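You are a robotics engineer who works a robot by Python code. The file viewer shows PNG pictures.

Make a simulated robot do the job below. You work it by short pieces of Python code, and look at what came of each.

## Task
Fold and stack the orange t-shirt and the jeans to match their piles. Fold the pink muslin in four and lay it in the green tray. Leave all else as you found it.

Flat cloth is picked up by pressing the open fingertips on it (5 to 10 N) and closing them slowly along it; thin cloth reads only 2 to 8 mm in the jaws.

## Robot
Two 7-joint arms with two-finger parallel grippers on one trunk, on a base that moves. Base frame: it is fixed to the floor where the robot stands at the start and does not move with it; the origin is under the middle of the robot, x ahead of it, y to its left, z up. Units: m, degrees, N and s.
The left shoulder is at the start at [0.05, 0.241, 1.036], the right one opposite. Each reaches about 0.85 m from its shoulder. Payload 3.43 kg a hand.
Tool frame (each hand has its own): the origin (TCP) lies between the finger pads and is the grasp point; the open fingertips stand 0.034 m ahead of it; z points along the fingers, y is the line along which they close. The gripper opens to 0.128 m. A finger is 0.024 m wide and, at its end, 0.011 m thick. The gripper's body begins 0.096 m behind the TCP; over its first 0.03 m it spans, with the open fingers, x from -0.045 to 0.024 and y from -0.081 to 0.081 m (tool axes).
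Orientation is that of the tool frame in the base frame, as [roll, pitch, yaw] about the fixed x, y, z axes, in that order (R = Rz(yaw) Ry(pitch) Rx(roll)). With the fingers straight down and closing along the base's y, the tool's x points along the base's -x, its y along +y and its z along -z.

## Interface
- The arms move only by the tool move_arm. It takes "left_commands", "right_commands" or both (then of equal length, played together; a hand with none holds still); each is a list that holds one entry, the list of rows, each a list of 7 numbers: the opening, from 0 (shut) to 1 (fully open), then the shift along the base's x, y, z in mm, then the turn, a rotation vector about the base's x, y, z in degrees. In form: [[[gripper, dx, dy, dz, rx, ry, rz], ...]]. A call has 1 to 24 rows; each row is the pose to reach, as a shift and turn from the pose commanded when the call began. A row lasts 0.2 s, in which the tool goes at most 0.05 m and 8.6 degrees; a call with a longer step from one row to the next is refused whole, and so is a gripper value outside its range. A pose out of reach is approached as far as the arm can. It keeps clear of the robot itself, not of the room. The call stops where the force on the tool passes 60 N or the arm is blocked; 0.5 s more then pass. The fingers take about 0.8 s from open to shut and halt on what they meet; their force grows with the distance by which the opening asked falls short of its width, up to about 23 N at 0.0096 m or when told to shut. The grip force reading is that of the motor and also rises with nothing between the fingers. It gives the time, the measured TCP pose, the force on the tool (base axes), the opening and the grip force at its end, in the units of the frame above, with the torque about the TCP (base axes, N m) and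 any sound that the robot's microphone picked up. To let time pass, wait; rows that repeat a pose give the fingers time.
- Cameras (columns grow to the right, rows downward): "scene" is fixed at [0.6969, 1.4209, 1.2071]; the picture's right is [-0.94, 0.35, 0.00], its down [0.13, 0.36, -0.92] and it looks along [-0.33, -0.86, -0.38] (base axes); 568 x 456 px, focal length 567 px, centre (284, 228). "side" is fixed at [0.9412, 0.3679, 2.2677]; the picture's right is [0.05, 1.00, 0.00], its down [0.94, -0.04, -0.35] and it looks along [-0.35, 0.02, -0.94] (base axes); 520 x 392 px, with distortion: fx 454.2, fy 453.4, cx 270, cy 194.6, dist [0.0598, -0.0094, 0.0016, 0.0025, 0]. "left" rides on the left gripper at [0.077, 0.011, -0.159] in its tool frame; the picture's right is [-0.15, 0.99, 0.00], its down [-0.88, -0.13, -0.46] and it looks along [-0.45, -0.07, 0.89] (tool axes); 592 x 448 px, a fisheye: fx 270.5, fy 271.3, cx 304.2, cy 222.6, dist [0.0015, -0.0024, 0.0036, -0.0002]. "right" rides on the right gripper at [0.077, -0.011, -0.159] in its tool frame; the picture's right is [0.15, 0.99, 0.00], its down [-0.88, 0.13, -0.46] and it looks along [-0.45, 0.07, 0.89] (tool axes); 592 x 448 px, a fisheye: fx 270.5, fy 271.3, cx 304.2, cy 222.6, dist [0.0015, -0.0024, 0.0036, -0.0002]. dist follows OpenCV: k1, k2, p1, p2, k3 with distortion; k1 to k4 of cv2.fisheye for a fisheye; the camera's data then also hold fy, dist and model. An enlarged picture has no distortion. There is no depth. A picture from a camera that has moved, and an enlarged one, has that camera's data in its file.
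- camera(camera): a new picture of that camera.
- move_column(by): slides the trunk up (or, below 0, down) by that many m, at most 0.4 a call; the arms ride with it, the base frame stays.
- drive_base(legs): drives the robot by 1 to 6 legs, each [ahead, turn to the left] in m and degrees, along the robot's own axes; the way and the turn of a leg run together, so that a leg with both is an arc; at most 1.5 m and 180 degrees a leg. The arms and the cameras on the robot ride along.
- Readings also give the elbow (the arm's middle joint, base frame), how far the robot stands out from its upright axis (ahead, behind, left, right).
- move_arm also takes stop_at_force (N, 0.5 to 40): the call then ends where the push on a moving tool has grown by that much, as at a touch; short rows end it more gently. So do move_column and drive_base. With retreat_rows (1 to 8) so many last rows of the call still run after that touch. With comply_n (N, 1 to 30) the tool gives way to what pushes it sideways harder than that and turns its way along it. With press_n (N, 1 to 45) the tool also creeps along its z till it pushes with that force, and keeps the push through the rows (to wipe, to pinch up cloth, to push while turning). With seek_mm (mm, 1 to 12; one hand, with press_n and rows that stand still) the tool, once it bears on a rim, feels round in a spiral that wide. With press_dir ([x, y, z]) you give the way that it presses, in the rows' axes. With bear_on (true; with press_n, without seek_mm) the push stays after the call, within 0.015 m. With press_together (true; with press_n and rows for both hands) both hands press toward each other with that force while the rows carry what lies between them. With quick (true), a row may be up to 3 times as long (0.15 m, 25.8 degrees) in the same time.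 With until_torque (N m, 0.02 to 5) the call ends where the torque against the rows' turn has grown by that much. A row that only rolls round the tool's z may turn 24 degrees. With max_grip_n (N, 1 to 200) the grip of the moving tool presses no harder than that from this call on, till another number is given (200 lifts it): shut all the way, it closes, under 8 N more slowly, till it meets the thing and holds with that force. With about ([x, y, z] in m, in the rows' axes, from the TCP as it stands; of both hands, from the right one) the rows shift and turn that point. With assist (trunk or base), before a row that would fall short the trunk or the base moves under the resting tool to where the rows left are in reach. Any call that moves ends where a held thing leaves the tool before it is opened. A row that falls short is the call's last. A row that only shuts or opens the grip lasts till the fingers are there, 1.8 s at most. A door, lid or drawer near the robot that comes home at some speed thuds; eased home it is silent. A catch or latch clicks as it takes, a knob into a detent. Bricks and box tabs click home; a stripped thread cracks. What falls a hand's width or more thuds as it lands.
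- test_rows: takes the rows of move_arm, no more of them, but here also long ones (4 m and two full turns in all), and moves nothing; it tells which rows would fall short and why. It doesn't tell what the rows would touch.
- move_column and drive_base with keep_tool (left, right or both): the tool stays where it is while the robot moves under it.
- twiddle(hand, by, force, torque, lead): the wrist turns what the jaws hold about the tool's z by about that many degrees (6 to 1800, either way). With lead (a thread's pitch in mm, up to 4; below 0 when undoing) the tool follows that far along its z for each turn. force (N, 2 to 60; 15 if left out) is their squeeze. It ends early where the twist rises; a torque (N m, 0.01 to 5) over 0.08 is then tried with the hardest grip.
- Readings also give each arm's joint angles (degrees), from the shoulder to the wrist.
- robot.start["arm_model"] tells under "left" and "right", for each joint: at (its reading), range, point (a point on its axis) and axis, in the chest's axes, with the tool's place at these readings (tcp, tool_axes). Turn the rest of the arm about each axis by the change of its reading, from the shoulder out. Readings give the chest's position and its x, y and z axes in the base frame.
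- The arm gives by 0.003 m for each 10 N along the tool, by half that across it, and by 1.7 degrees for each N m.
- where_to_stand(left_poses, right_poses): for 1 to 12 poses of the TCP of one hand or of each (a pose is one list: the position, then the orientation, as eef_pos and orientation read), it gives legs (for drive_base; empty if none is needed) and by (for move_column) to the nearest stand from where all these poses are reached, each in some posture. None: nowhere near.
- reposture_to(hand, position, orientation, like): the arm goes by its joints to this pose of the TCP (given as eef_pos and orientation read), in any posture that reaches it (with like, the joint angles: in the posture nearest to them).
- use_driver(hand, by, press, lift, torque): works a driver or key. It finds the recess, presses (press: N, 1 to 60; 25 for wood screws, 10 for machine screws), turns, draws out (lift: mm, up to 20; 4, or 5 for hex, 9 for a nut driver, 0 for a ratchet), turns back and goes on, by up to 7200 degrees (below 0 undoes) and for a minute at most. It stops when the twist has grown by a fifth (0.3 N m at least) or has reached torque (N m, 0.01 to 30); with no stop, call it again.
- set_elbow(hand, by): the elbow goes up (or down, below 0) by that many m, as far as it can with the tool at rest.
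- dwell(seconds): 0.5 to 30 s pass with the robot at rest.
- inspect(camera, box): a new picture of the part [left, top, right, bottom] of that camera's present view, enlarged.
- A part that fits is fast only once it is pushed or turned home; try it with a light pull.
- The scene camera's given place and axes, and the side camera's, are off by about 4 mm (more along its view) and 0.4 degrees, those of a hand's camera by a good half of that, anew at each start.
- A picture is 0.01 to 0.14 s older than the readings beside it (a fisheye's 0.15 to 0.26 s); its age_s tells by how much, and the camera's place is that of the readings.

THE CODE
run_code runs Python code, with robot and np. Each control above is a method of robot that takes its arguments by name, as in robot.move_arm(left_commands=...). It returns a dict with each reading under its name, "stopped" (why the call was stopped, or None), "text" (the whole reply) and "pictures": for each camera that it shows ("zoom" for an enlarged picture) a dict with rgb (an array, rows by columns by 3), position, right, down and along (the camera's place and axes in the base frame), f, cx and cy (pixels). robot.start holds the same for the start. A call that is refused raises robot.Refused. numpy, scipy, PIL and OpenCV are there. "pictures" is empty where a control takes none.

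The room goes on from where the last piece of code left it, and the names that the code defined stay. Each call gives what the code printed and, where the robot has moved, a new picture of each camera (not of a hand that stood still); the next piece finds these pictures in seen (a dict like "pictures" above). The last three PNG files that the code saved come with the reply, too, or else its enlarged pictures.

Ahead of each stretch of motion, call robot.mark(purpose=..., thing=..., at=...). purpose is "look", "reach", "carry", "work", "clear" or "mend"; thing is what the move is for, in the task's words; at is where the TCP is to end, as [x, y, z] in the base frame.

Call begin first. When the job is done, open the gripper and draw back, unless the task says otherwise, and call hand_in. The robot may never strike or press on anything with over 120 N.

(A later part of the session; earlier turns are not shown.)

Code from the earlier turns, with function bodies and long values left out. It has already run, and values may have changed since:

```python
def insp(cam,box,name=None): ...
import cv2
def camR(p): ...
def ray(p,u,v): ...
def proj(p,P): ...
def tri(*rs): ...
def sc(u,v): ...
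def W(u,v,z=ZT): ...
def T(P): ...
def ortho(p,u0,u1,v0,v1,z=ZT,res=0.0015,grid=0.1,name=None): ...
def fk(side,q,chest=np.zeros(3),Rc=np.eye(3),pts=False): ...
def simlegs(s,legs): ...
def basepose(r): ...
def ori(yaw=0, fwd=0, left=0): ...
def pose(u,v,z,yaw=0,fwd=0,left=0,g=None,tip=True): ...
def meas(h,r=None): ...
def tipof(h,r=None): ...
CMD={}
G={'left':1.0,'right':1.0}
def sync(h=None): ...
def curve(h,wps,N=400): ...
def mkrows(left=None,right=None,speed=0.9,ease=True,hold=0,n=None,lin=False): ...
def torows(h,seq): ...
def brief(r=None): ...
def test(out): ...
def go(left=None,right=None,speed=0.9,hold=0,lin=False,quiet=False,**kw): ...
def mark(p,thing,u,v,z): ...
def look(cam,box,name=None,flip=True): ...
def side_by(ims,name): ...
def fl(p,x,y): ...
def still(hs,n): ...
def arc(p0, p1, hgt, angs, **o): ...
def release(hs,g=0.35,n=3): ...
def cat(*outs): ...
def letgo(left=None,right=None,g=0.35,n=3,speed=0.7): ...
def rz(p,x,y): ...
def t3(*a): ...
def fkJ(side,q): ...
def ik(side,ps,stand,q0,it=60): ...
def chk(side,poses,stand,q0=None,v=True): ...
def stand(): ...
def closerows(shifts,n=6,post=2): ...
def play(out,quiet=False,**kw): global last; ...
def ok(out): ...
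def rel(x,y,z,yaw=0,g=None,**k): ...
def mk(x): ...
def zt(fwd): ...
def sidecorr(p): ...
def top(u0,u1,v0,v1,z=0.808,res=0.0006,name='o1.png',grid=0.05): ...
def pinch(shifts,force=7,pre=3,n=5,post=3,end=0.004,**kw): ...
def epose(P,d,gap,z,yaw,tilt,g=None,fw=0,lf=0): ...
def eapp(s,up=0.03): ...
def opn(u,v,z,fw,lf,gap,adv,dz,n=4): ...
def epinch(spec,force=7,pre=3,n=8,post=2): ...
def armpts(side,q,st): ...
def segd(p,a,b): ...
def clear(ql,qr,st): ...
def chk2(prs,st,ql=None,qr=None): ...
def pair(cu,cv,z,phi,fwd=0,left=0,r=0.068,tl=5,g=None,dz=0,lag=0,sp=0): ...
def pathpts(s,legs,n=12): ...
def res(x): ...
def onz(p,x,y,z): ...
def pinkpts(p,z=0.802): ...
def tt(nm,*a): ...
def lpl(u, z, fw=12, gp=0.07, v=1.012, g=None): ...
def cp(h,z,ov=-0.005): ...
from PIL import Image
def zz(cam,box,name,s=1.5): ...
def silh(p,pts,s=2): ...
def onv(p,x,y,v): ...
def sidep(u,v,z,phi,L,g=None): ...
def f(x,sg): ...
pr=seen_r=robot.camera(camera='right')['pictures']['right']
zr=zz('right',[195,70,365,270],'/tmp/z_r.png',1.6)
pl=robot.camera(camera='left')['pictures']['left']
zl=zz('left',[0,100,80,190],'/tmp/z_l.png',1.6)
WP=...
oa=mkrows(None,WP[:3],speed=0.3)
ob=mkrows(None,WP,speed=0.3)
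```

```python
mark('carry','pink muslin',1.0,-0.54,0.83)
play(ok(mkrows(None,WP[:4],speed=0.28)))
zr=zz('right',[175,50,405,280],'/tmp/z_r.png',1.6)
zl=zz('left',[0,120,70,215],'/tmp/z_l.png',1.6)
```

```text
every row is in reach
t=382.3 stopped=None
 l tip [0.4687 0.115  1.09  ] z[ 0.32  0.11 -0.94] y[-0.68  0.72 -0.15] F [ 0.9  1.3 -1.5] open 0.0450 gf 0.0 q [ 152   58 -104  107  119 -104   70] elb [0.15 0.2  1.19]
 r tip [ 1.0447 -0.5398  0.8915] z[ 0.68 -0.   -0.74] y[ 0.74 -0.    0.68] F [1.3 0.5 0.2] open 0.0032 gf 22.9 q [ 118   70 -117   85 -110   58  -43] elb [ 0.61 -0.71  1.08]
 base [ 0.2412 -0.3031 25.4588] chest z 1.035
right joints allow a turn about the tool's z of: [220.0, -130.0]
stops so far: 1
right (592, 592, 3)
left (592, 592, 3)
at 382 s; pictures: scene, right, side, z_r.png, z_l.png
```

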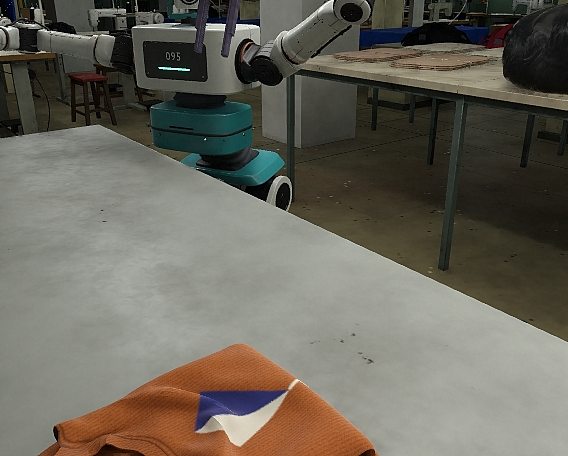

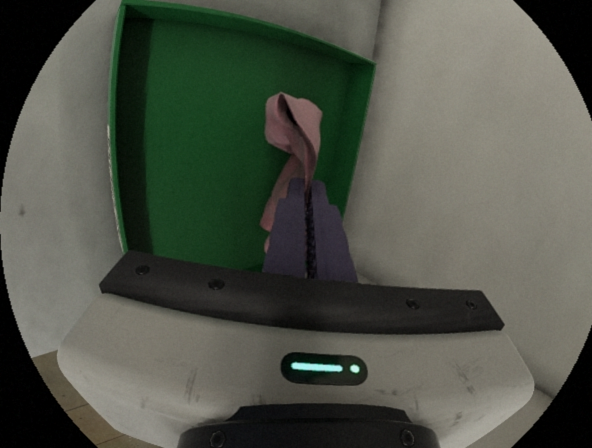

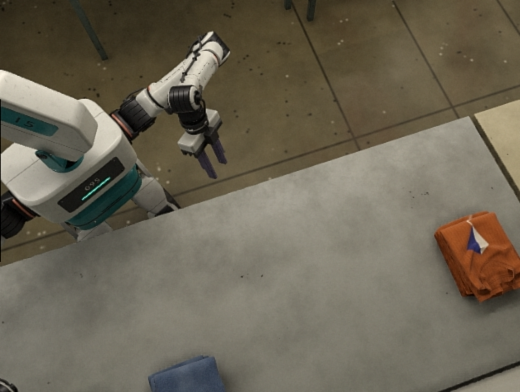

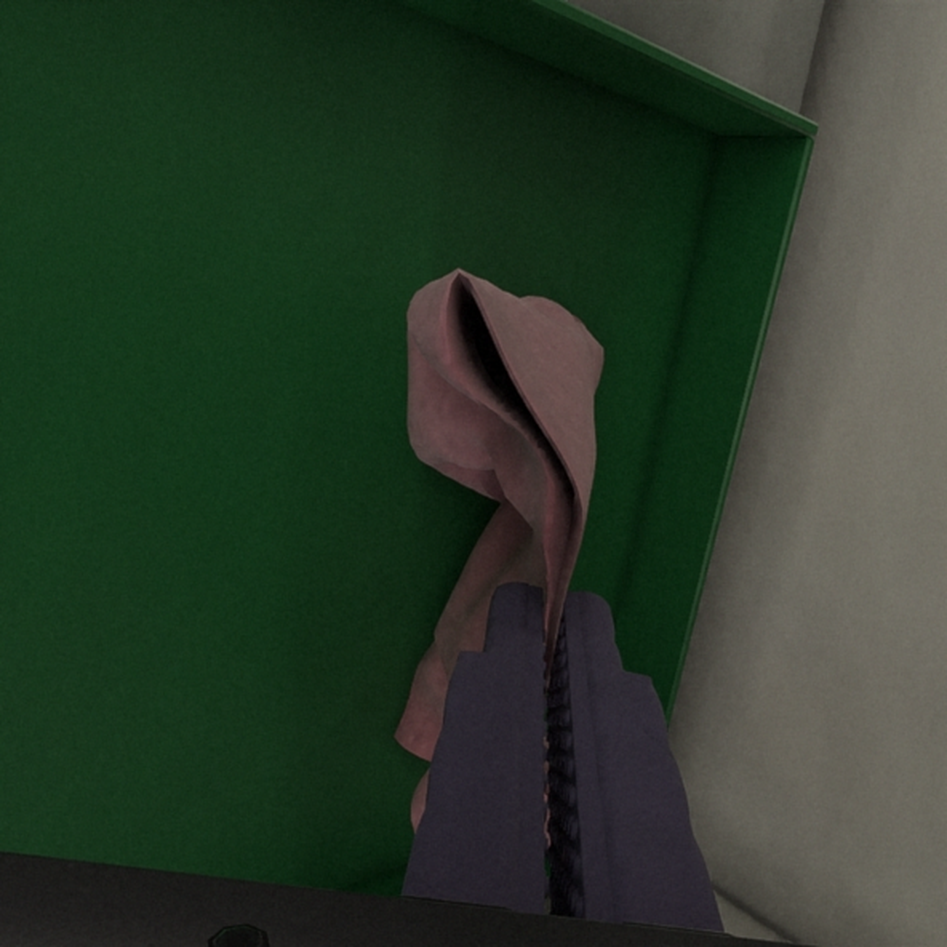

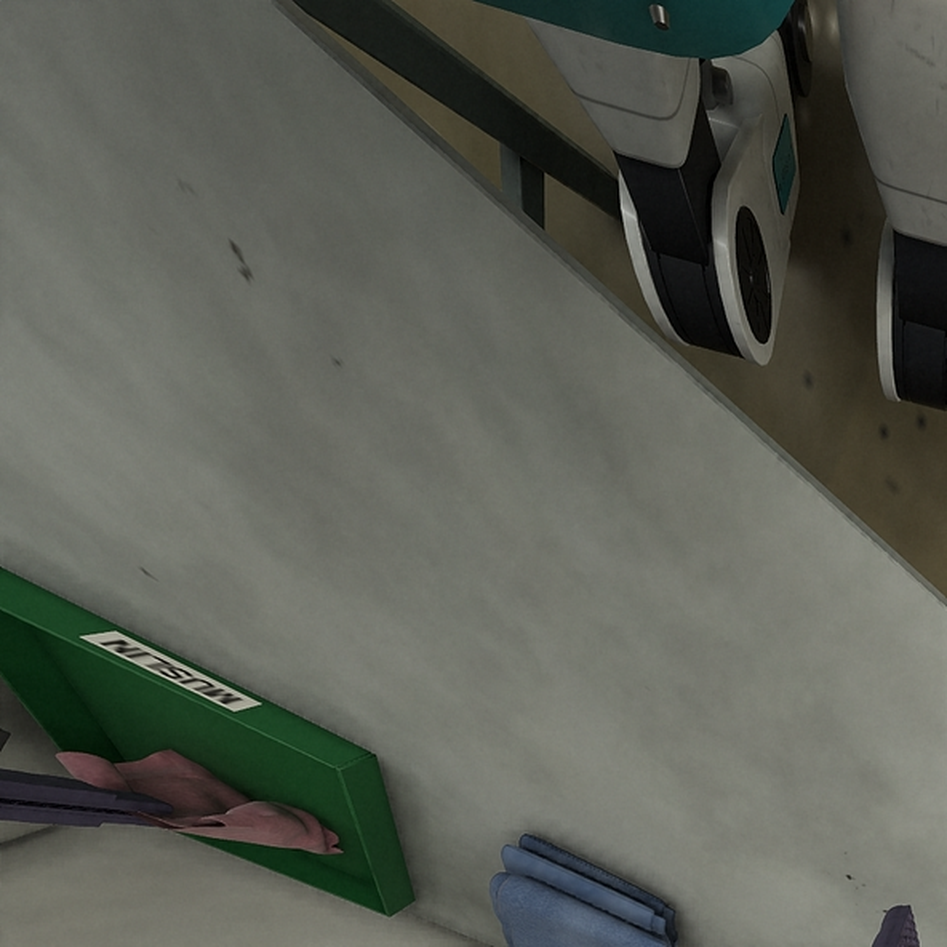

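```python
play(ok(mkrows(None,WP[4:],speed=0.28)))
zr=zz('right',[175,50,435,280],'/tmp/z_r.png',1.6)
zl=look('left',[10,125,70,195],'/tmp/z_l.png')
```

```text
every row is in reach
t=384.0 stopped=None
 l tip [0.4687 0.115  1.09  ] z[ 0.32  0.11 -0.94] y[-0.68  0.72 -0.15] F [ 0.4  1.2 -1.1] open 0.0450 gf 0.2 q [ 152   58 -104  107  119 -104   70] elb [0.15 0.2  1.19]
 r tip [ 1.0001 -0.5399  0.8295] z[ 0.72 -0.   -0.7 ] y[ 0.7  -0.    0.72] F [0.9 1.  1. ] open 0.0032 gf 22.5 q [ 112   79 -119  101 -127   54  -28] elb [ 0.58 -0.74  1.06]
 base [ 0.2412 -0.3031 25.4588] chest z 1.035
right joints allow a turn about the tool's z of: [200.0, -150.0]
stops so far: 1
right (592, 592, 3)
at 384 s; pictures: scene, right, side, z_r.png, z_l.png
```

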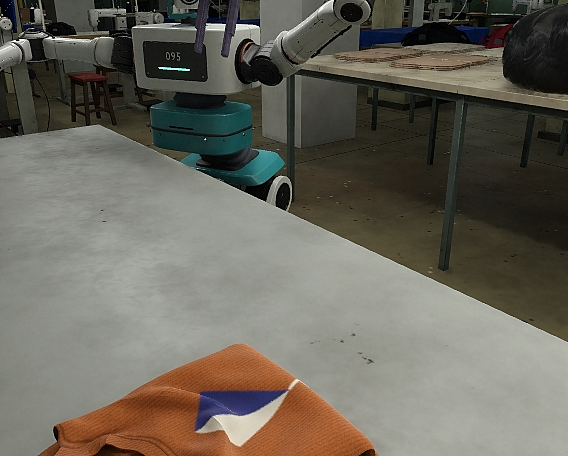

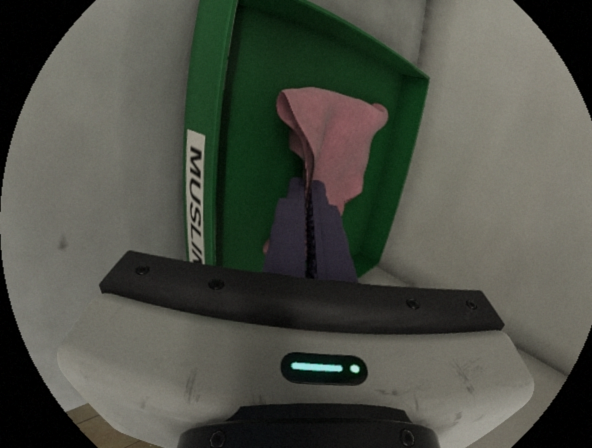

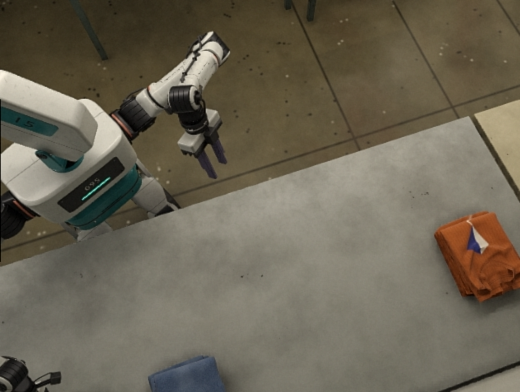

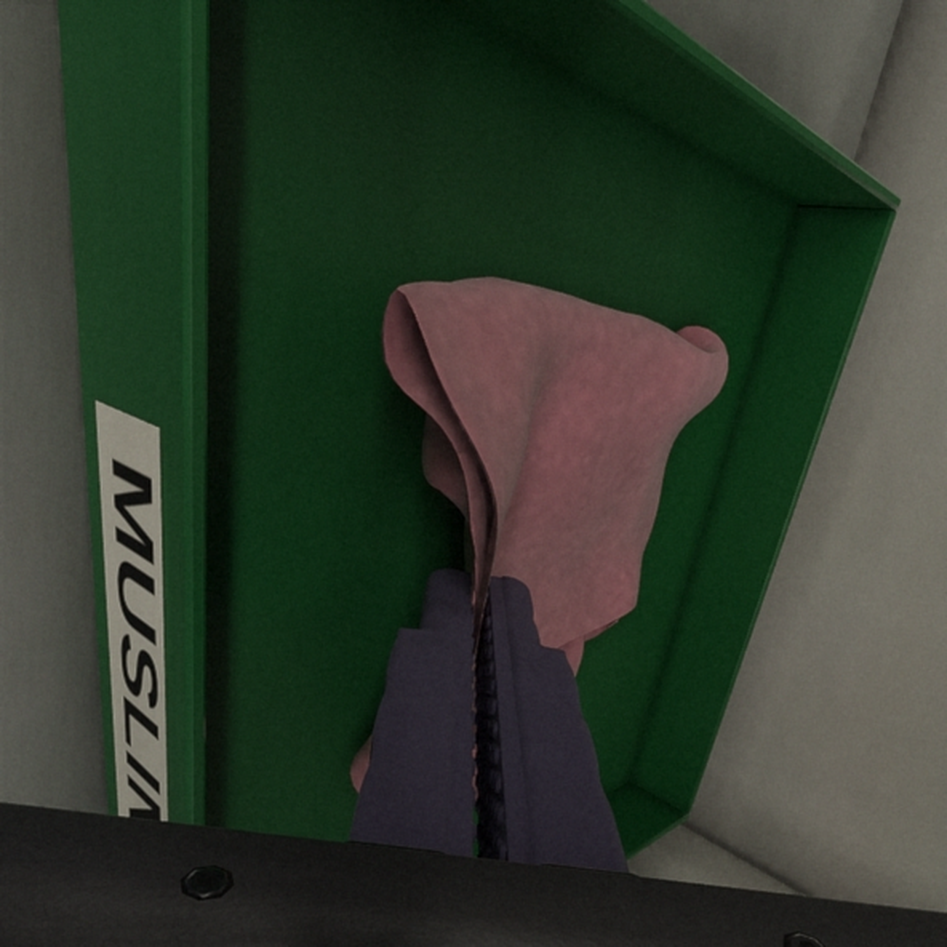

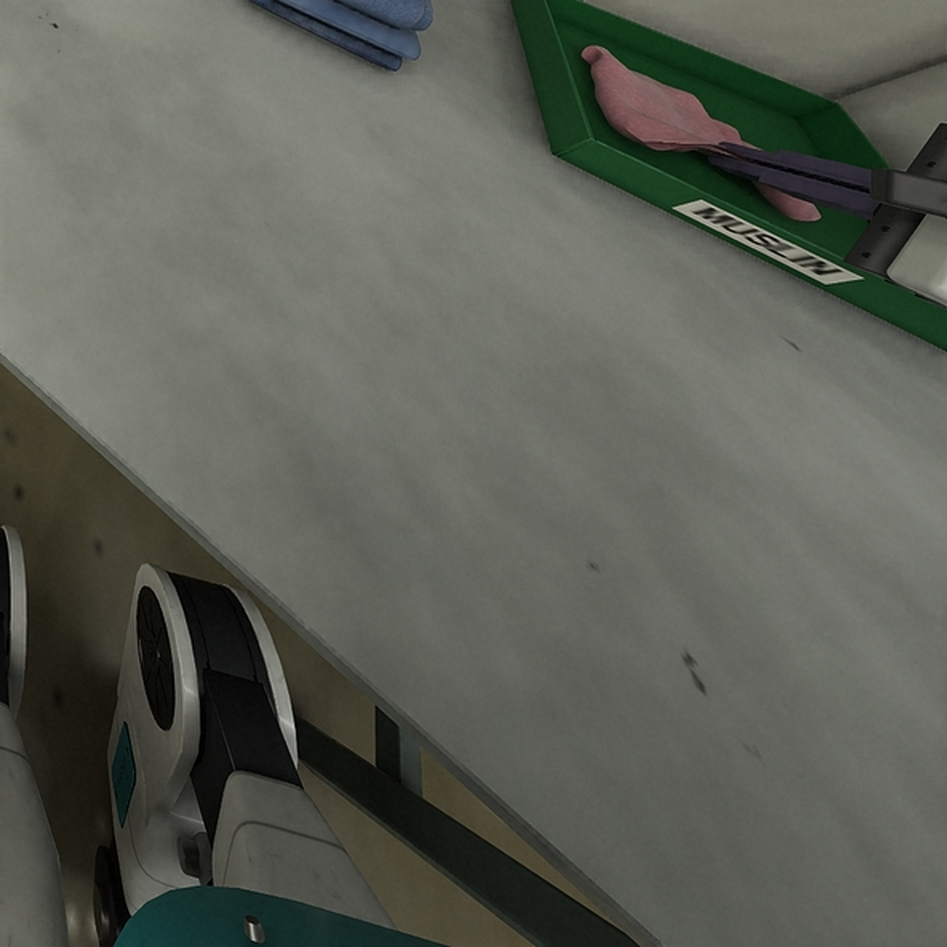

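```python
mark('clear','pink muslin',0.93,-0.56,1.0)
p,R=CMD['right']
o1={'right':[(p,R,0.1),(p+W(-0.003,0,0.002),R,0.2)]}
Gs=dict(G); G['right']=0.2; c0=CMD['right']; CMD['right']=o1['right'][-1][:2]
o2=mkrows(None,[pose(0.975,-0.54,0.85,yaw=-90,fwd=46,g=0.22),pose(0.945,-0.54,0.882,yaw=-90,fwd=44,g=0.25),pose(0.925,-0.555,0.95,yaw=-90,fwd=36,g=0.4),pose(0.93,-0.575,1.01,yaw=-90,fwd=26,g=0.6)],speed=0.45)
CMD['right']=c0; G.update(Gs)
play(ok(cat(o1,o2)))
pr=robot.camera(camera='right')['pictures']['right']
zr=zz('right',[280,20,520,260],'/tmp/z_r.png',1.6)
ortho(zr,0.88,1.22,-0.71,-0.37,0.815,0.0004,0.02,'/tmp/o.png')
zl=look('left',[10,125,70,195],'/tmp/z_l.png')
```

```text
every row is in reach
t=387.5 stopped=None
 l tip [0.4687 0.115  1.0902] z[ 0.32  0.11 -0.94] y[-0.68  0.72 -0.15] F [ 0.1  2.3 -0.8] open 0.0450 gf 0.1 q [ 152   58 -104  106  119 -104   70] elb [0.15 0.2  1.19]
 r tip [ 0.9299 -0.5748  1.0106] z[ 0.43  0.   -0.9 ] y[0.9  0.   0.43] F [ 0.9  0.8 -0.7] open 0.0768 gf 0.1 q [ 134   72 -106   83  -94   96  -57] elb [ 0.59 -0.72  1.11]
 base [ 0.2411 -0.3032 25.4588] chest z 1.034
right joints allow a turn about the tool's z of: [220.0, -110.0]
stops so far: 1
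right (592, 592, 3)
at 388 s; pictures: scene, right, side, z_r.png, o.png, z_l.png
```

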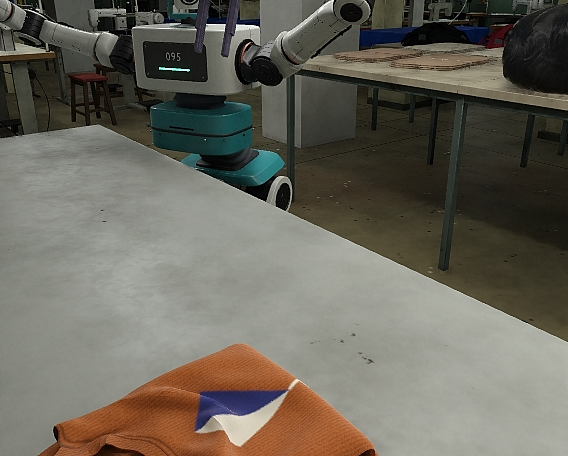

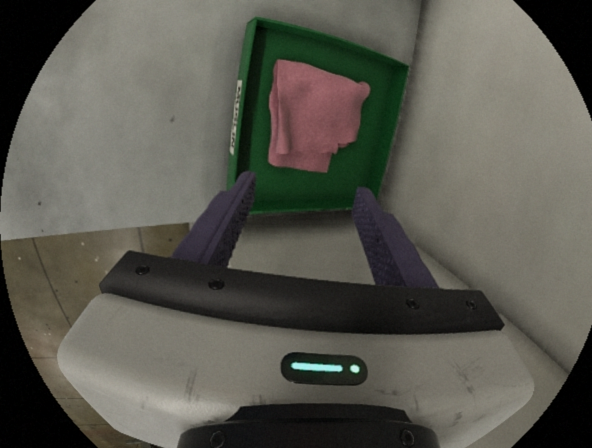

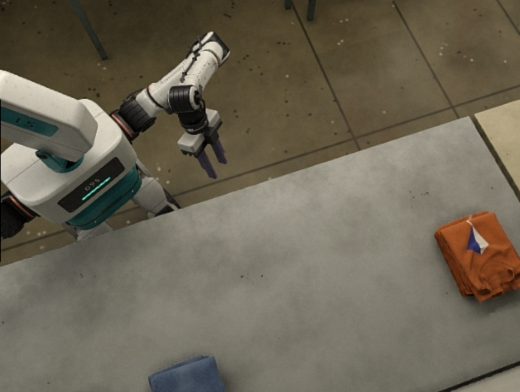

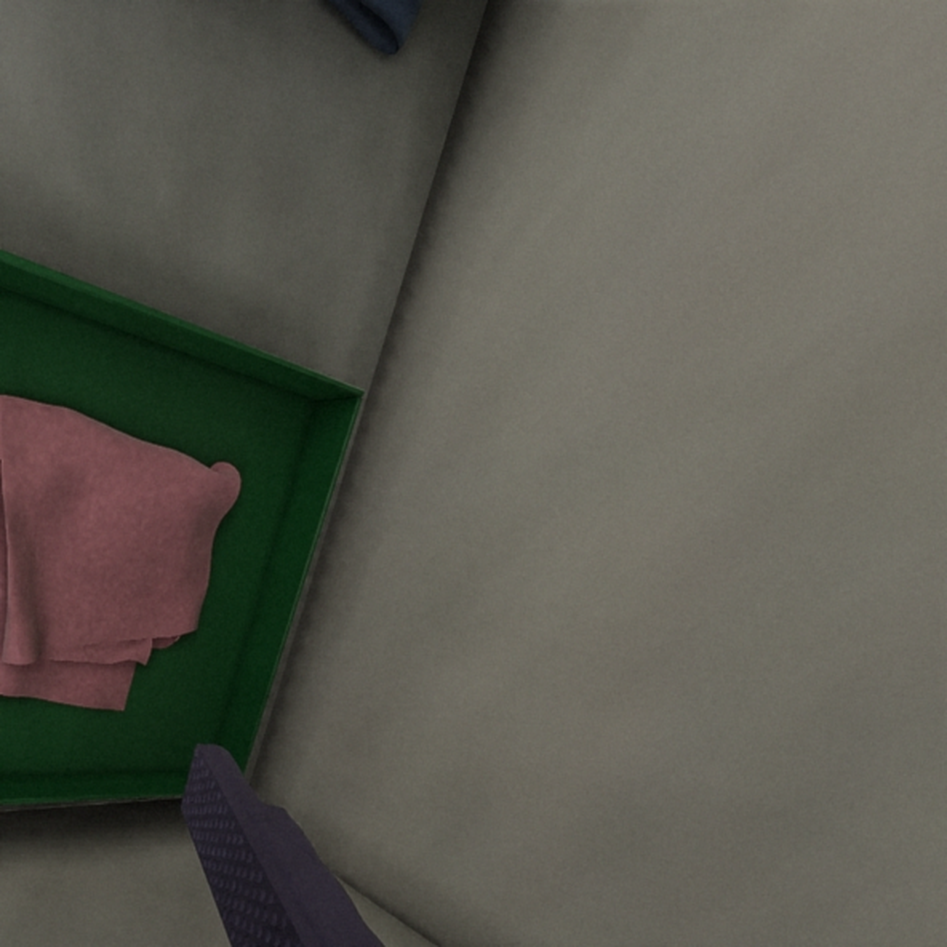

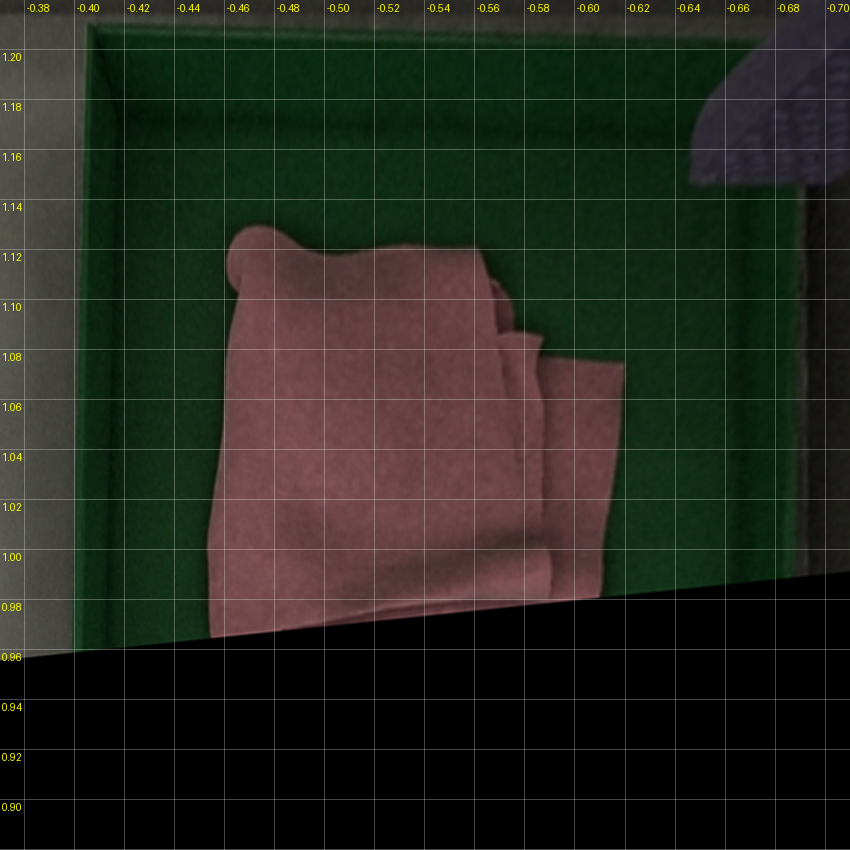

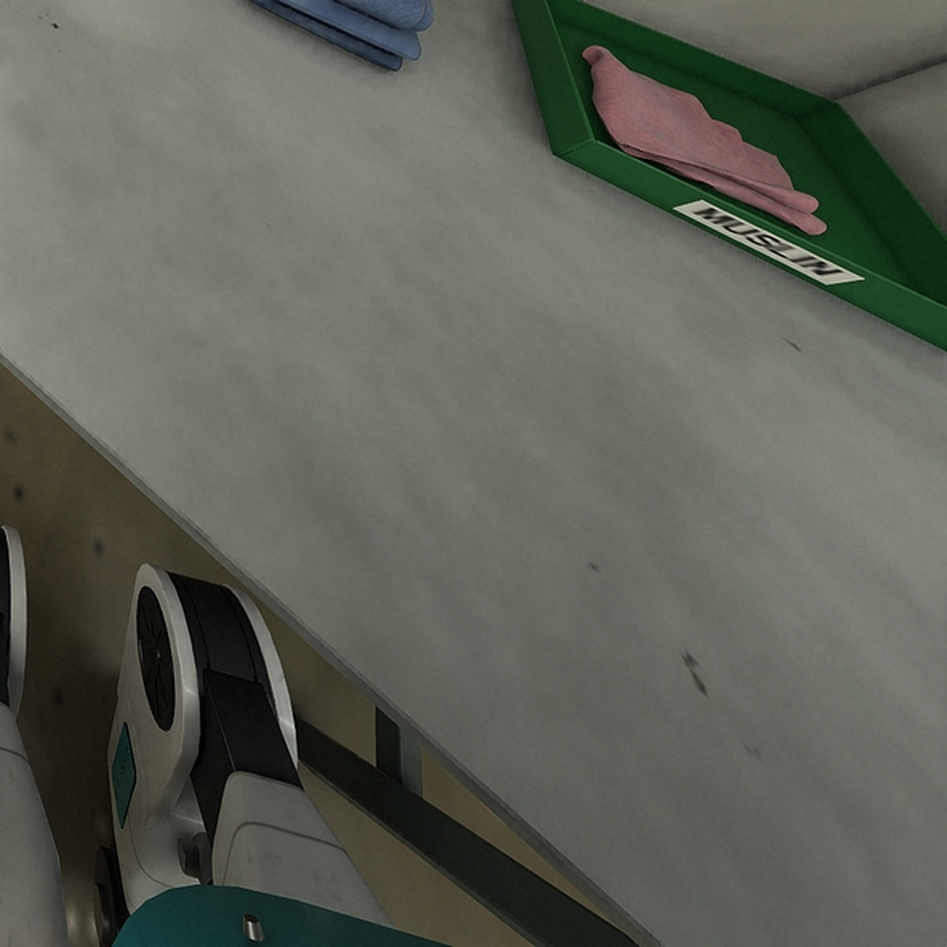

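```python
zr=zz('right',[250,45,390,185],'/tmp/z_r.png',1.8)
ortho(zr,0.92,1.18,-0.67,-0.41,0.812,0.0003,0.02,'/tmp/o.png')
zl=zz('left',[12,128,44,160],'/tmp/z_l.png',1.6)
```

```text
right (592, 592, 3)
left (592, 592, 3)
at 388 s; pictures: z_r.png, o.png, z_l.png
```

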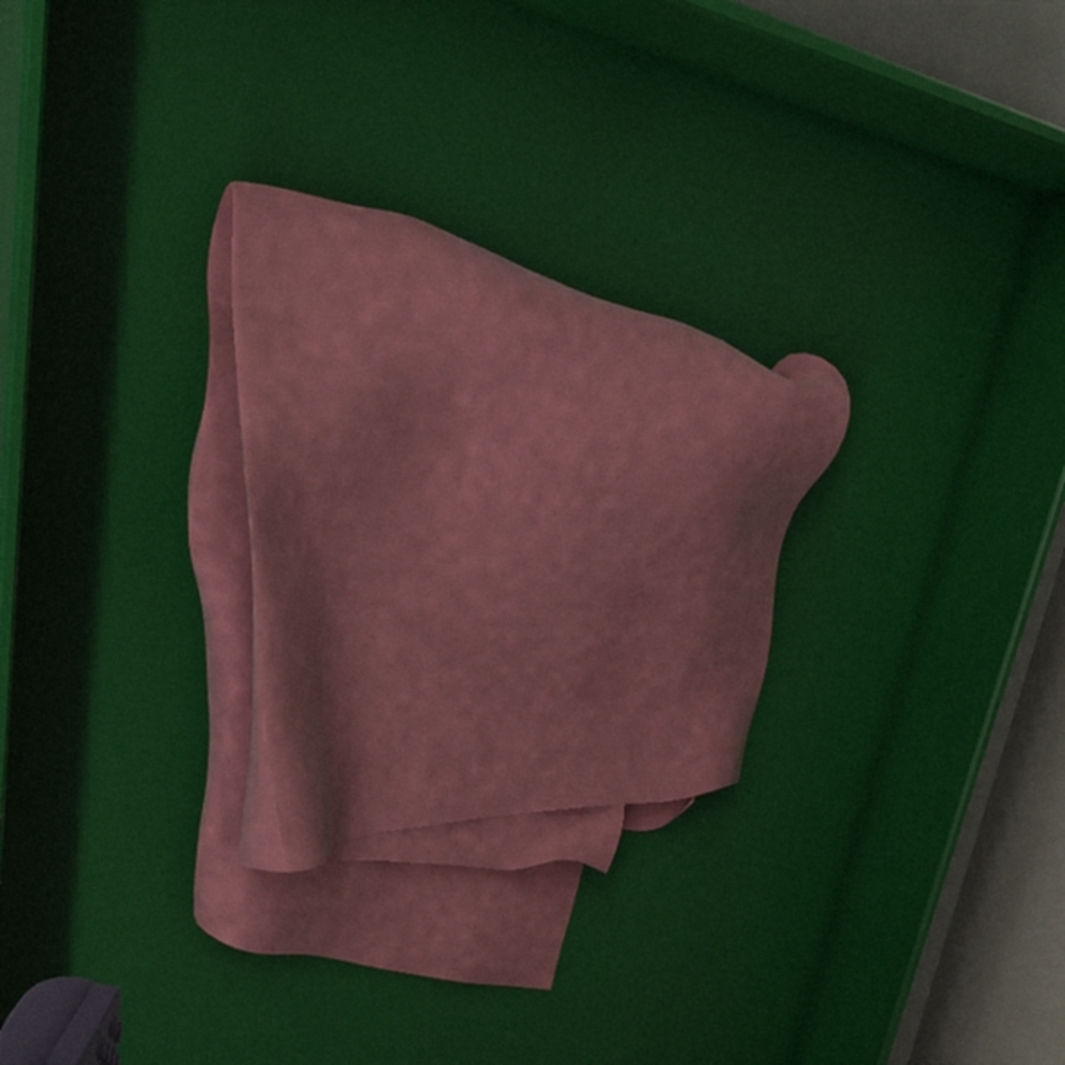

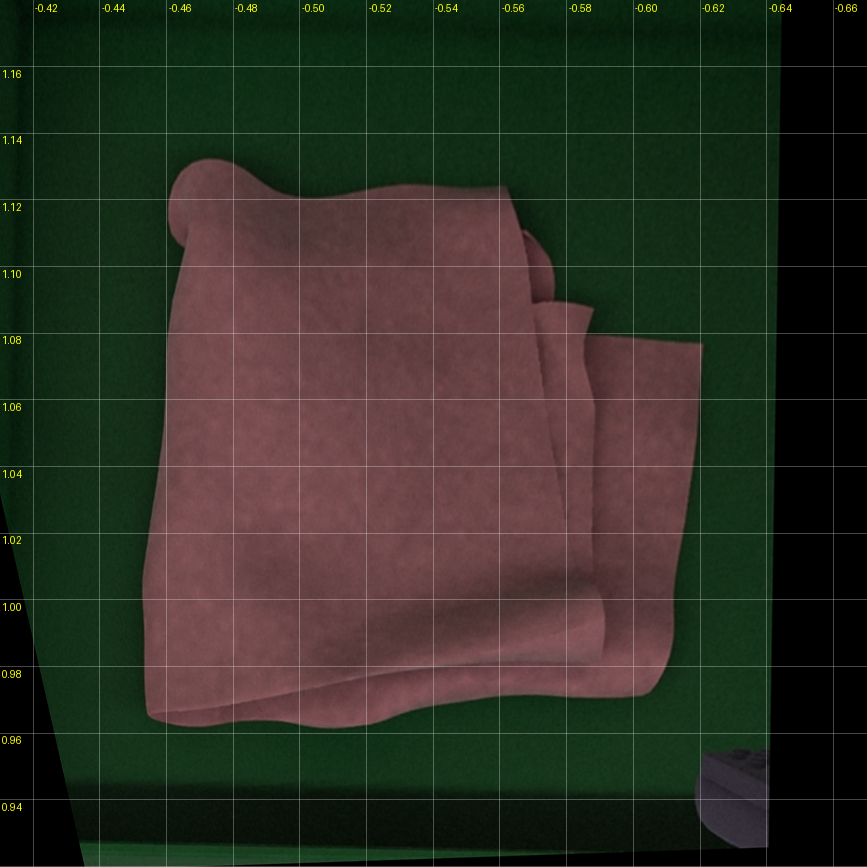

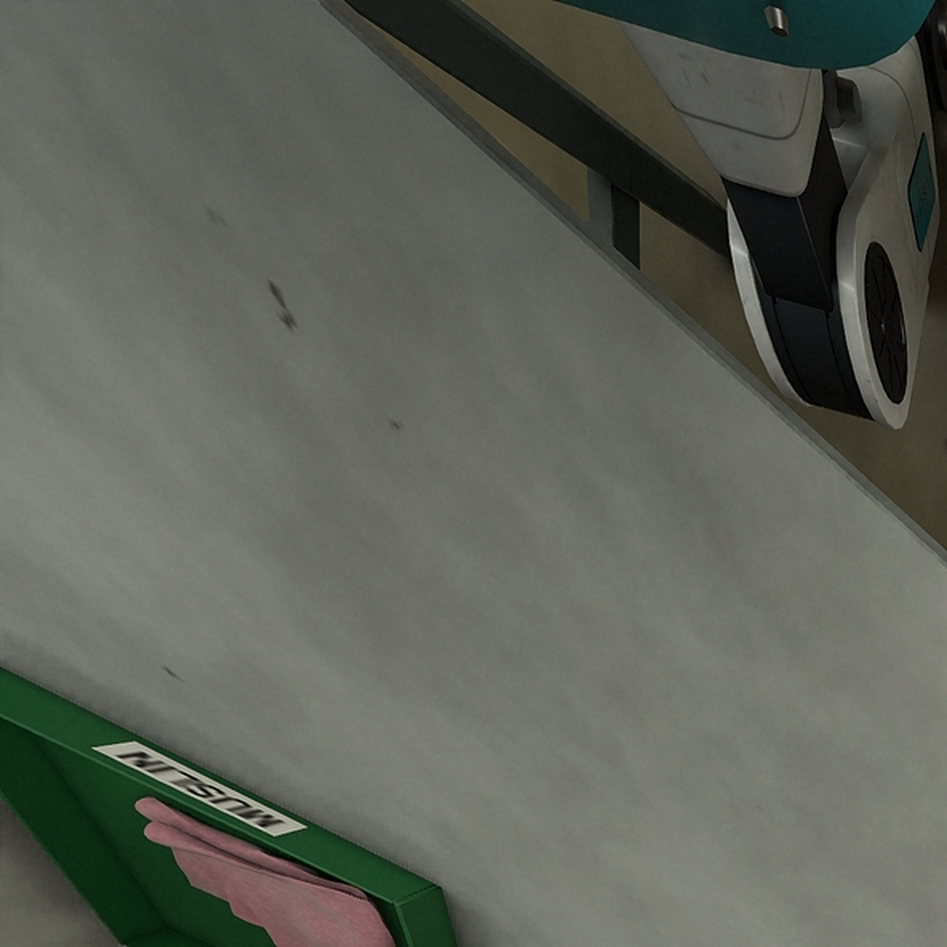

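```python
p0=robot.start['pictures']['side']
ortho(sidecorr(p0),0.35,1.1,-0.6,1.0,0.803,0.0013,0.1,'/tmp/o0.png')
I=np.array(Image.open('/tmp/o.png').convert('RGB')).astype(int)
m=((I[...,0]>I[...,1]+12)&(I[...,0]>50)&(I[...,2]>35)&(I[...,0]>I[...,2]+5)).astype(np.uint8); m=cv2.morphologyEx(m,cv2.MORPH_CLOSE,np.ones((5,5)))
c=max(cv2.findContours(m,cv2.RETR_EXTERNAL,cv2.CHAIN_APPROX_NONE)[0],key=cv2.contourArea)
r=cv2.minAreaRect(c); print('area',cv2.contourArea(c)*0.0003**2,'hull',cv2.contourArea(cv2.convexHull(c))*0.0003**2,'rect',np.array(r[1])*0.0003,r[2])
O=np.array(Image.open('/tmp/o0.png').convert('RGB')).astype(int)
m=((O[...,0]>O[...,1]+25)&(O[...,2]>O[...,1]-12)&(O[...,0]>90)).astype(np.uint8); m=cv2.morphologyEx(m,cv2.MORPH_CLOSE,np.ones((5,5)))
c=max(cv2.findContours(m,cv2.RETR_EXTERNAL,cv2.CHAIN_APPROX_NONE)[0],key=cv2.contourArea)
r=cv2.minAreaRect(c); print('start area',cv2.contourArea(c)*0.0013**2,'rect',np.array(r[1])*0.0013,r[2])
```

```text
area 0.022786154999999995 hull 0.024466769999999995 rect [0.1627 0.1701] 3.865461587905884
start area 0.082961255 rect [0.3055 0.2808] 90.0
at 388 s; pictures: o0.png
```

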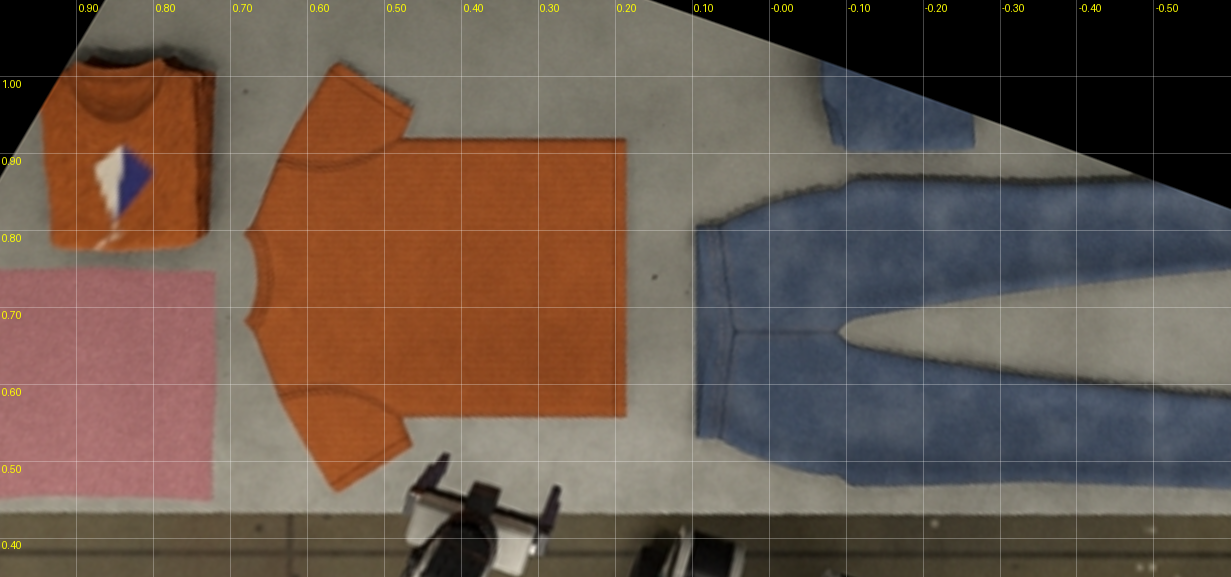

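```python
mark('clear','pink muslin',0.74,-0.33,1.07)
o=ok(mkrows([(CMD['left'][0],CMD['left'][1],1.0)],[pose(0.74,-0.33,1.07,yaw=-85,fwd=22,g=1.0)],speed=0.75))
play(o)
pr=robot.camera(camera='right')['pictures']['right']
ortho(pr,0.85,1.25,-0.36,0.04,0.90,0.0005,0.05,'/tmp/o.png')
zl=look('left',[70,150,170,270],'/tmp/z_l.png')
zo=zz('side',[420,195,520,315],'/tmp/side.png',1.8)
```

```text
every row is in reach
t=389.7 stopped=None
 l tip [0.4691 0.1151 1.0901] z[ 0.32  0.12 -0.94] y[-0.68  0.72 -0.14] F [1.4 4.3 0.2] open 0.1278 gf 0.1 q [ 152   58 -104  106  119 -104   70] elb [0.15 0.2  1.19]
 r tip [ 0.7397 -0.3295  1.0696] z[ 0.38 -0.   -0.93] y[0.92 0.09 0.37] F [ 0.3 -0.4  0. ] open 0.1276 gf 0.0 q [ 143   43 -102  102  -70  104  -14] elb [ 0.61 -0.61  1.22]
 base [ 0.2412 -0.3031 25.4588] chest z 1.035
left joints allow a turn about the tool's z of: [240.0, -100.0]
right joints allow a turn about the tool's z of: [200.0, -160.0]
stops so far: 1
side (392, 520, 3)
at 390 s; pictures: scene, right, left, side, o.png, z_l.png, side.png
```

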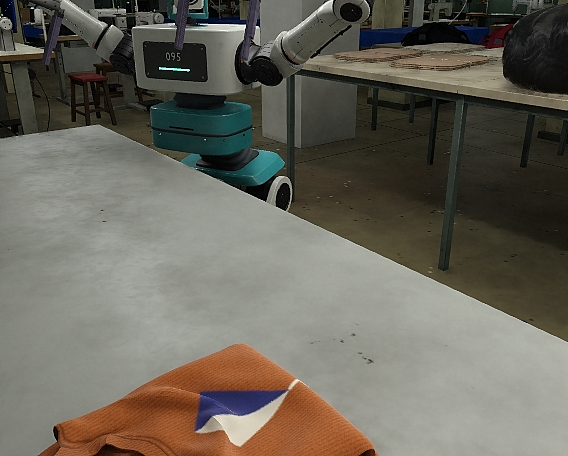

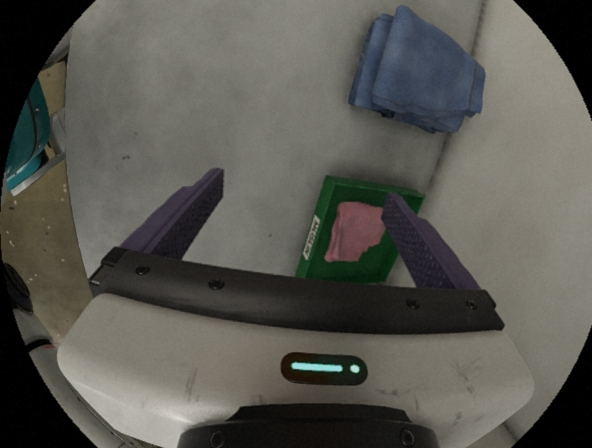

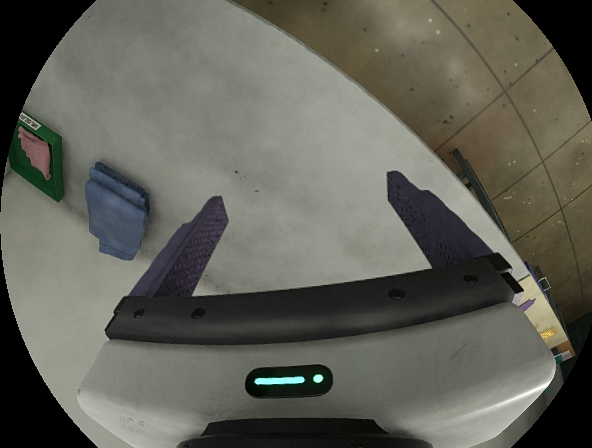

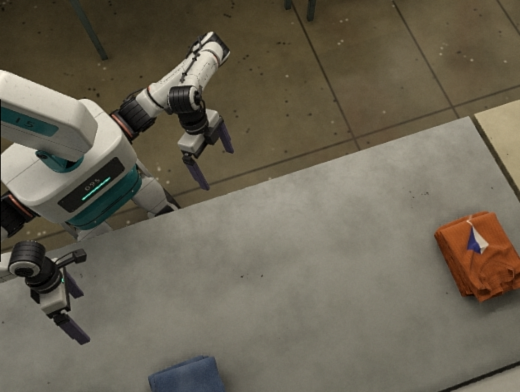

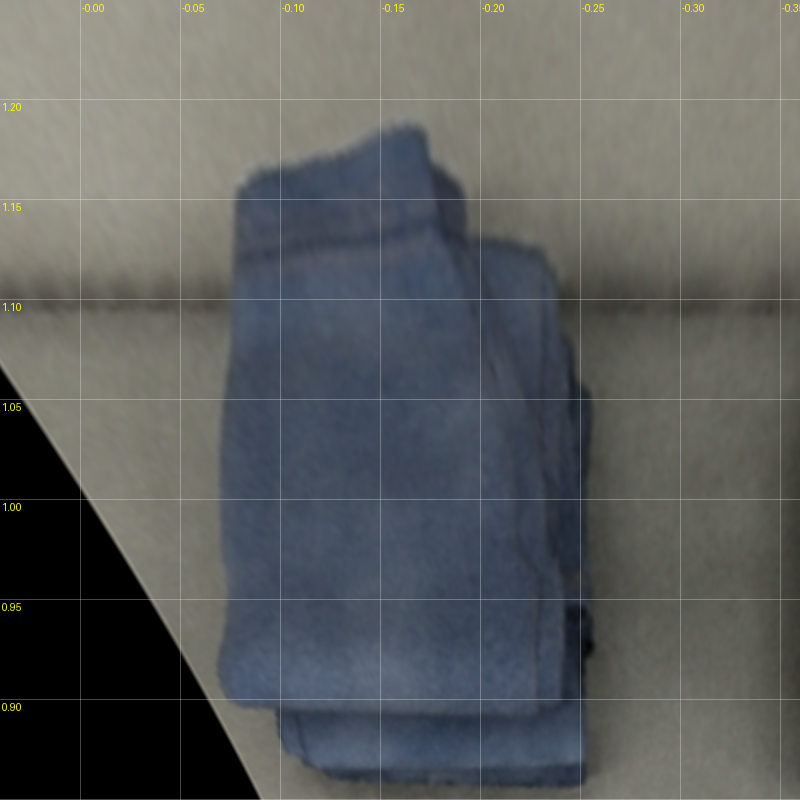

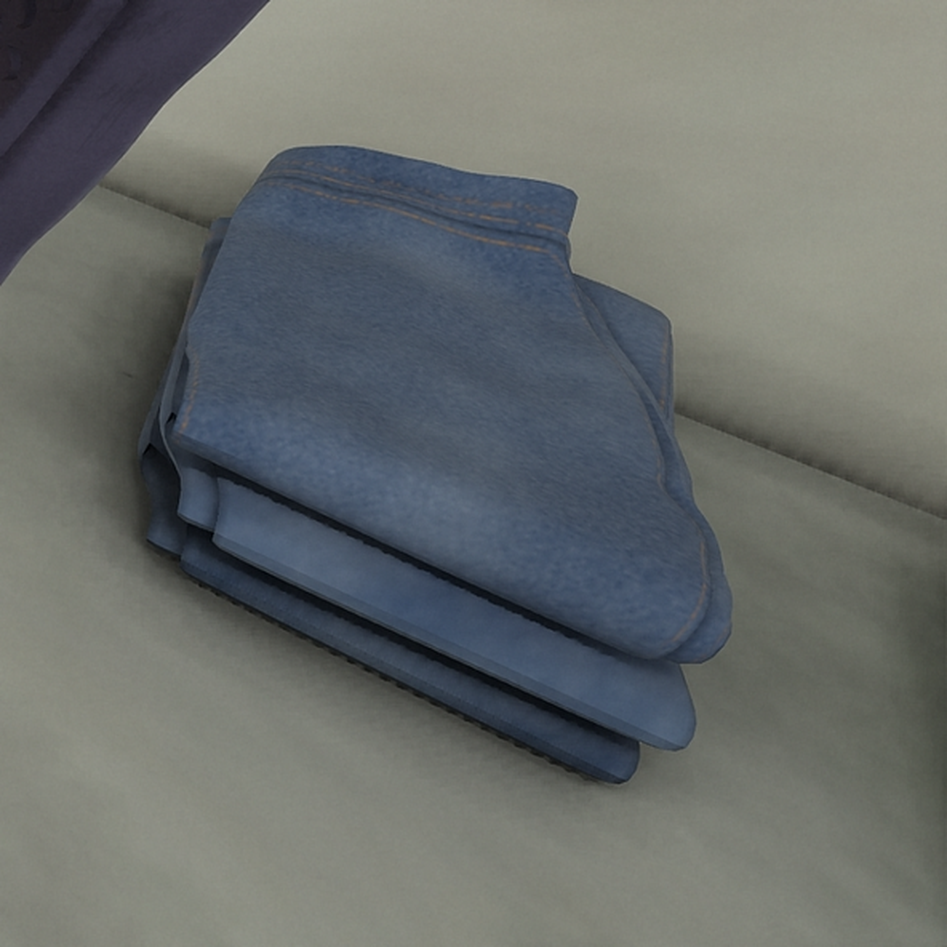

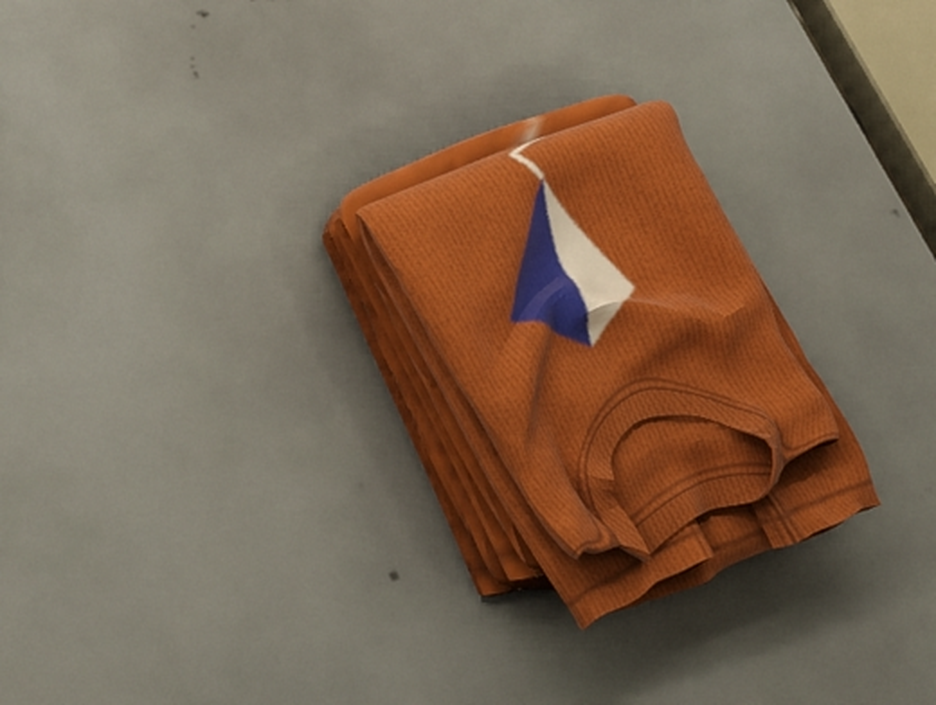

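```python
a=zz('right',[335,0,500,150],'/tmp/a.png',1.5)
b=zz('right',[285,165,435,295],'/tmp/b.png',1.5)
```

```text
right (592, 592, 3)
right (592, 592, 3)
at 390 s; pictures: a.png, b.png
```

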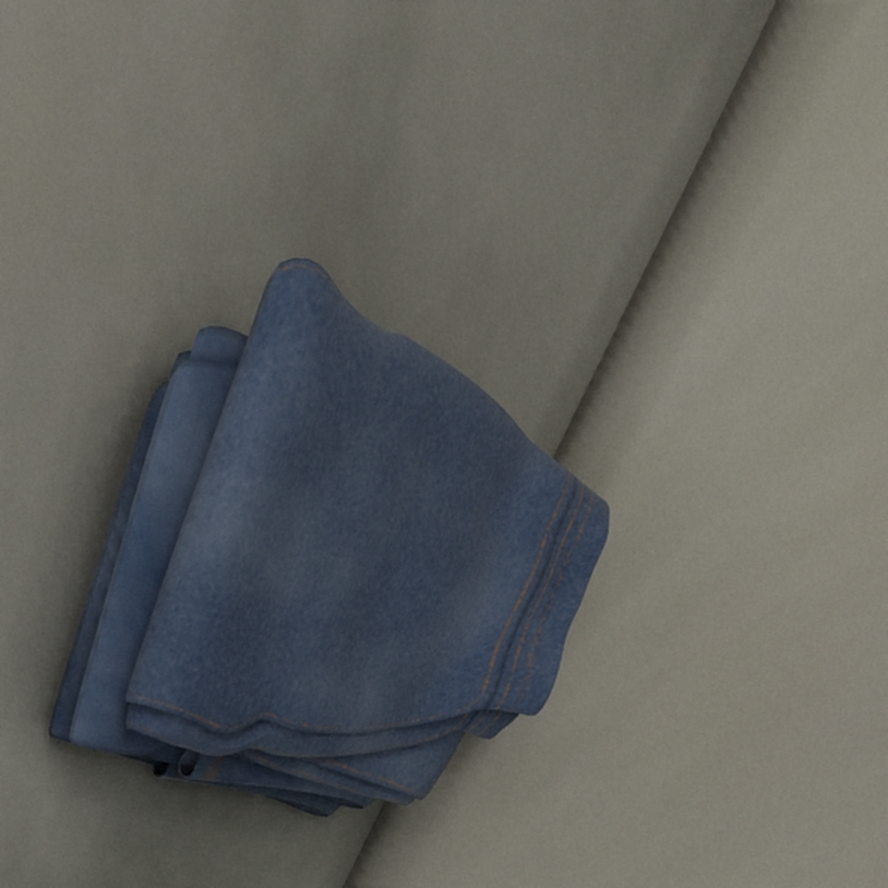

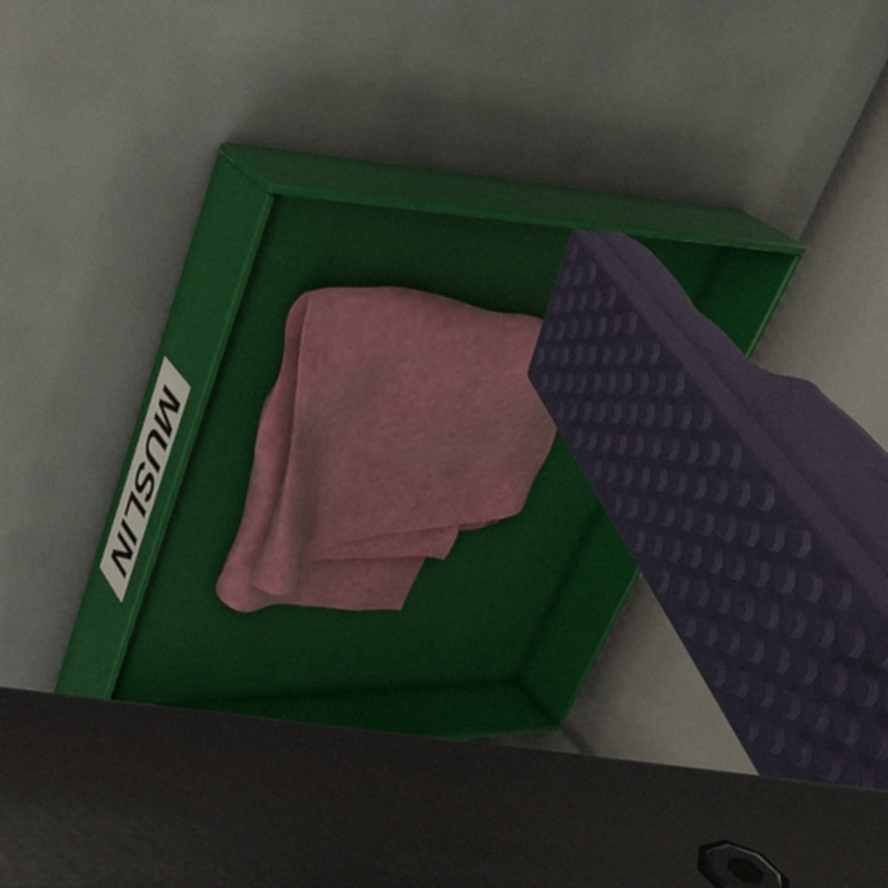

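Request:
hand_in()

```text
Handed in.
```

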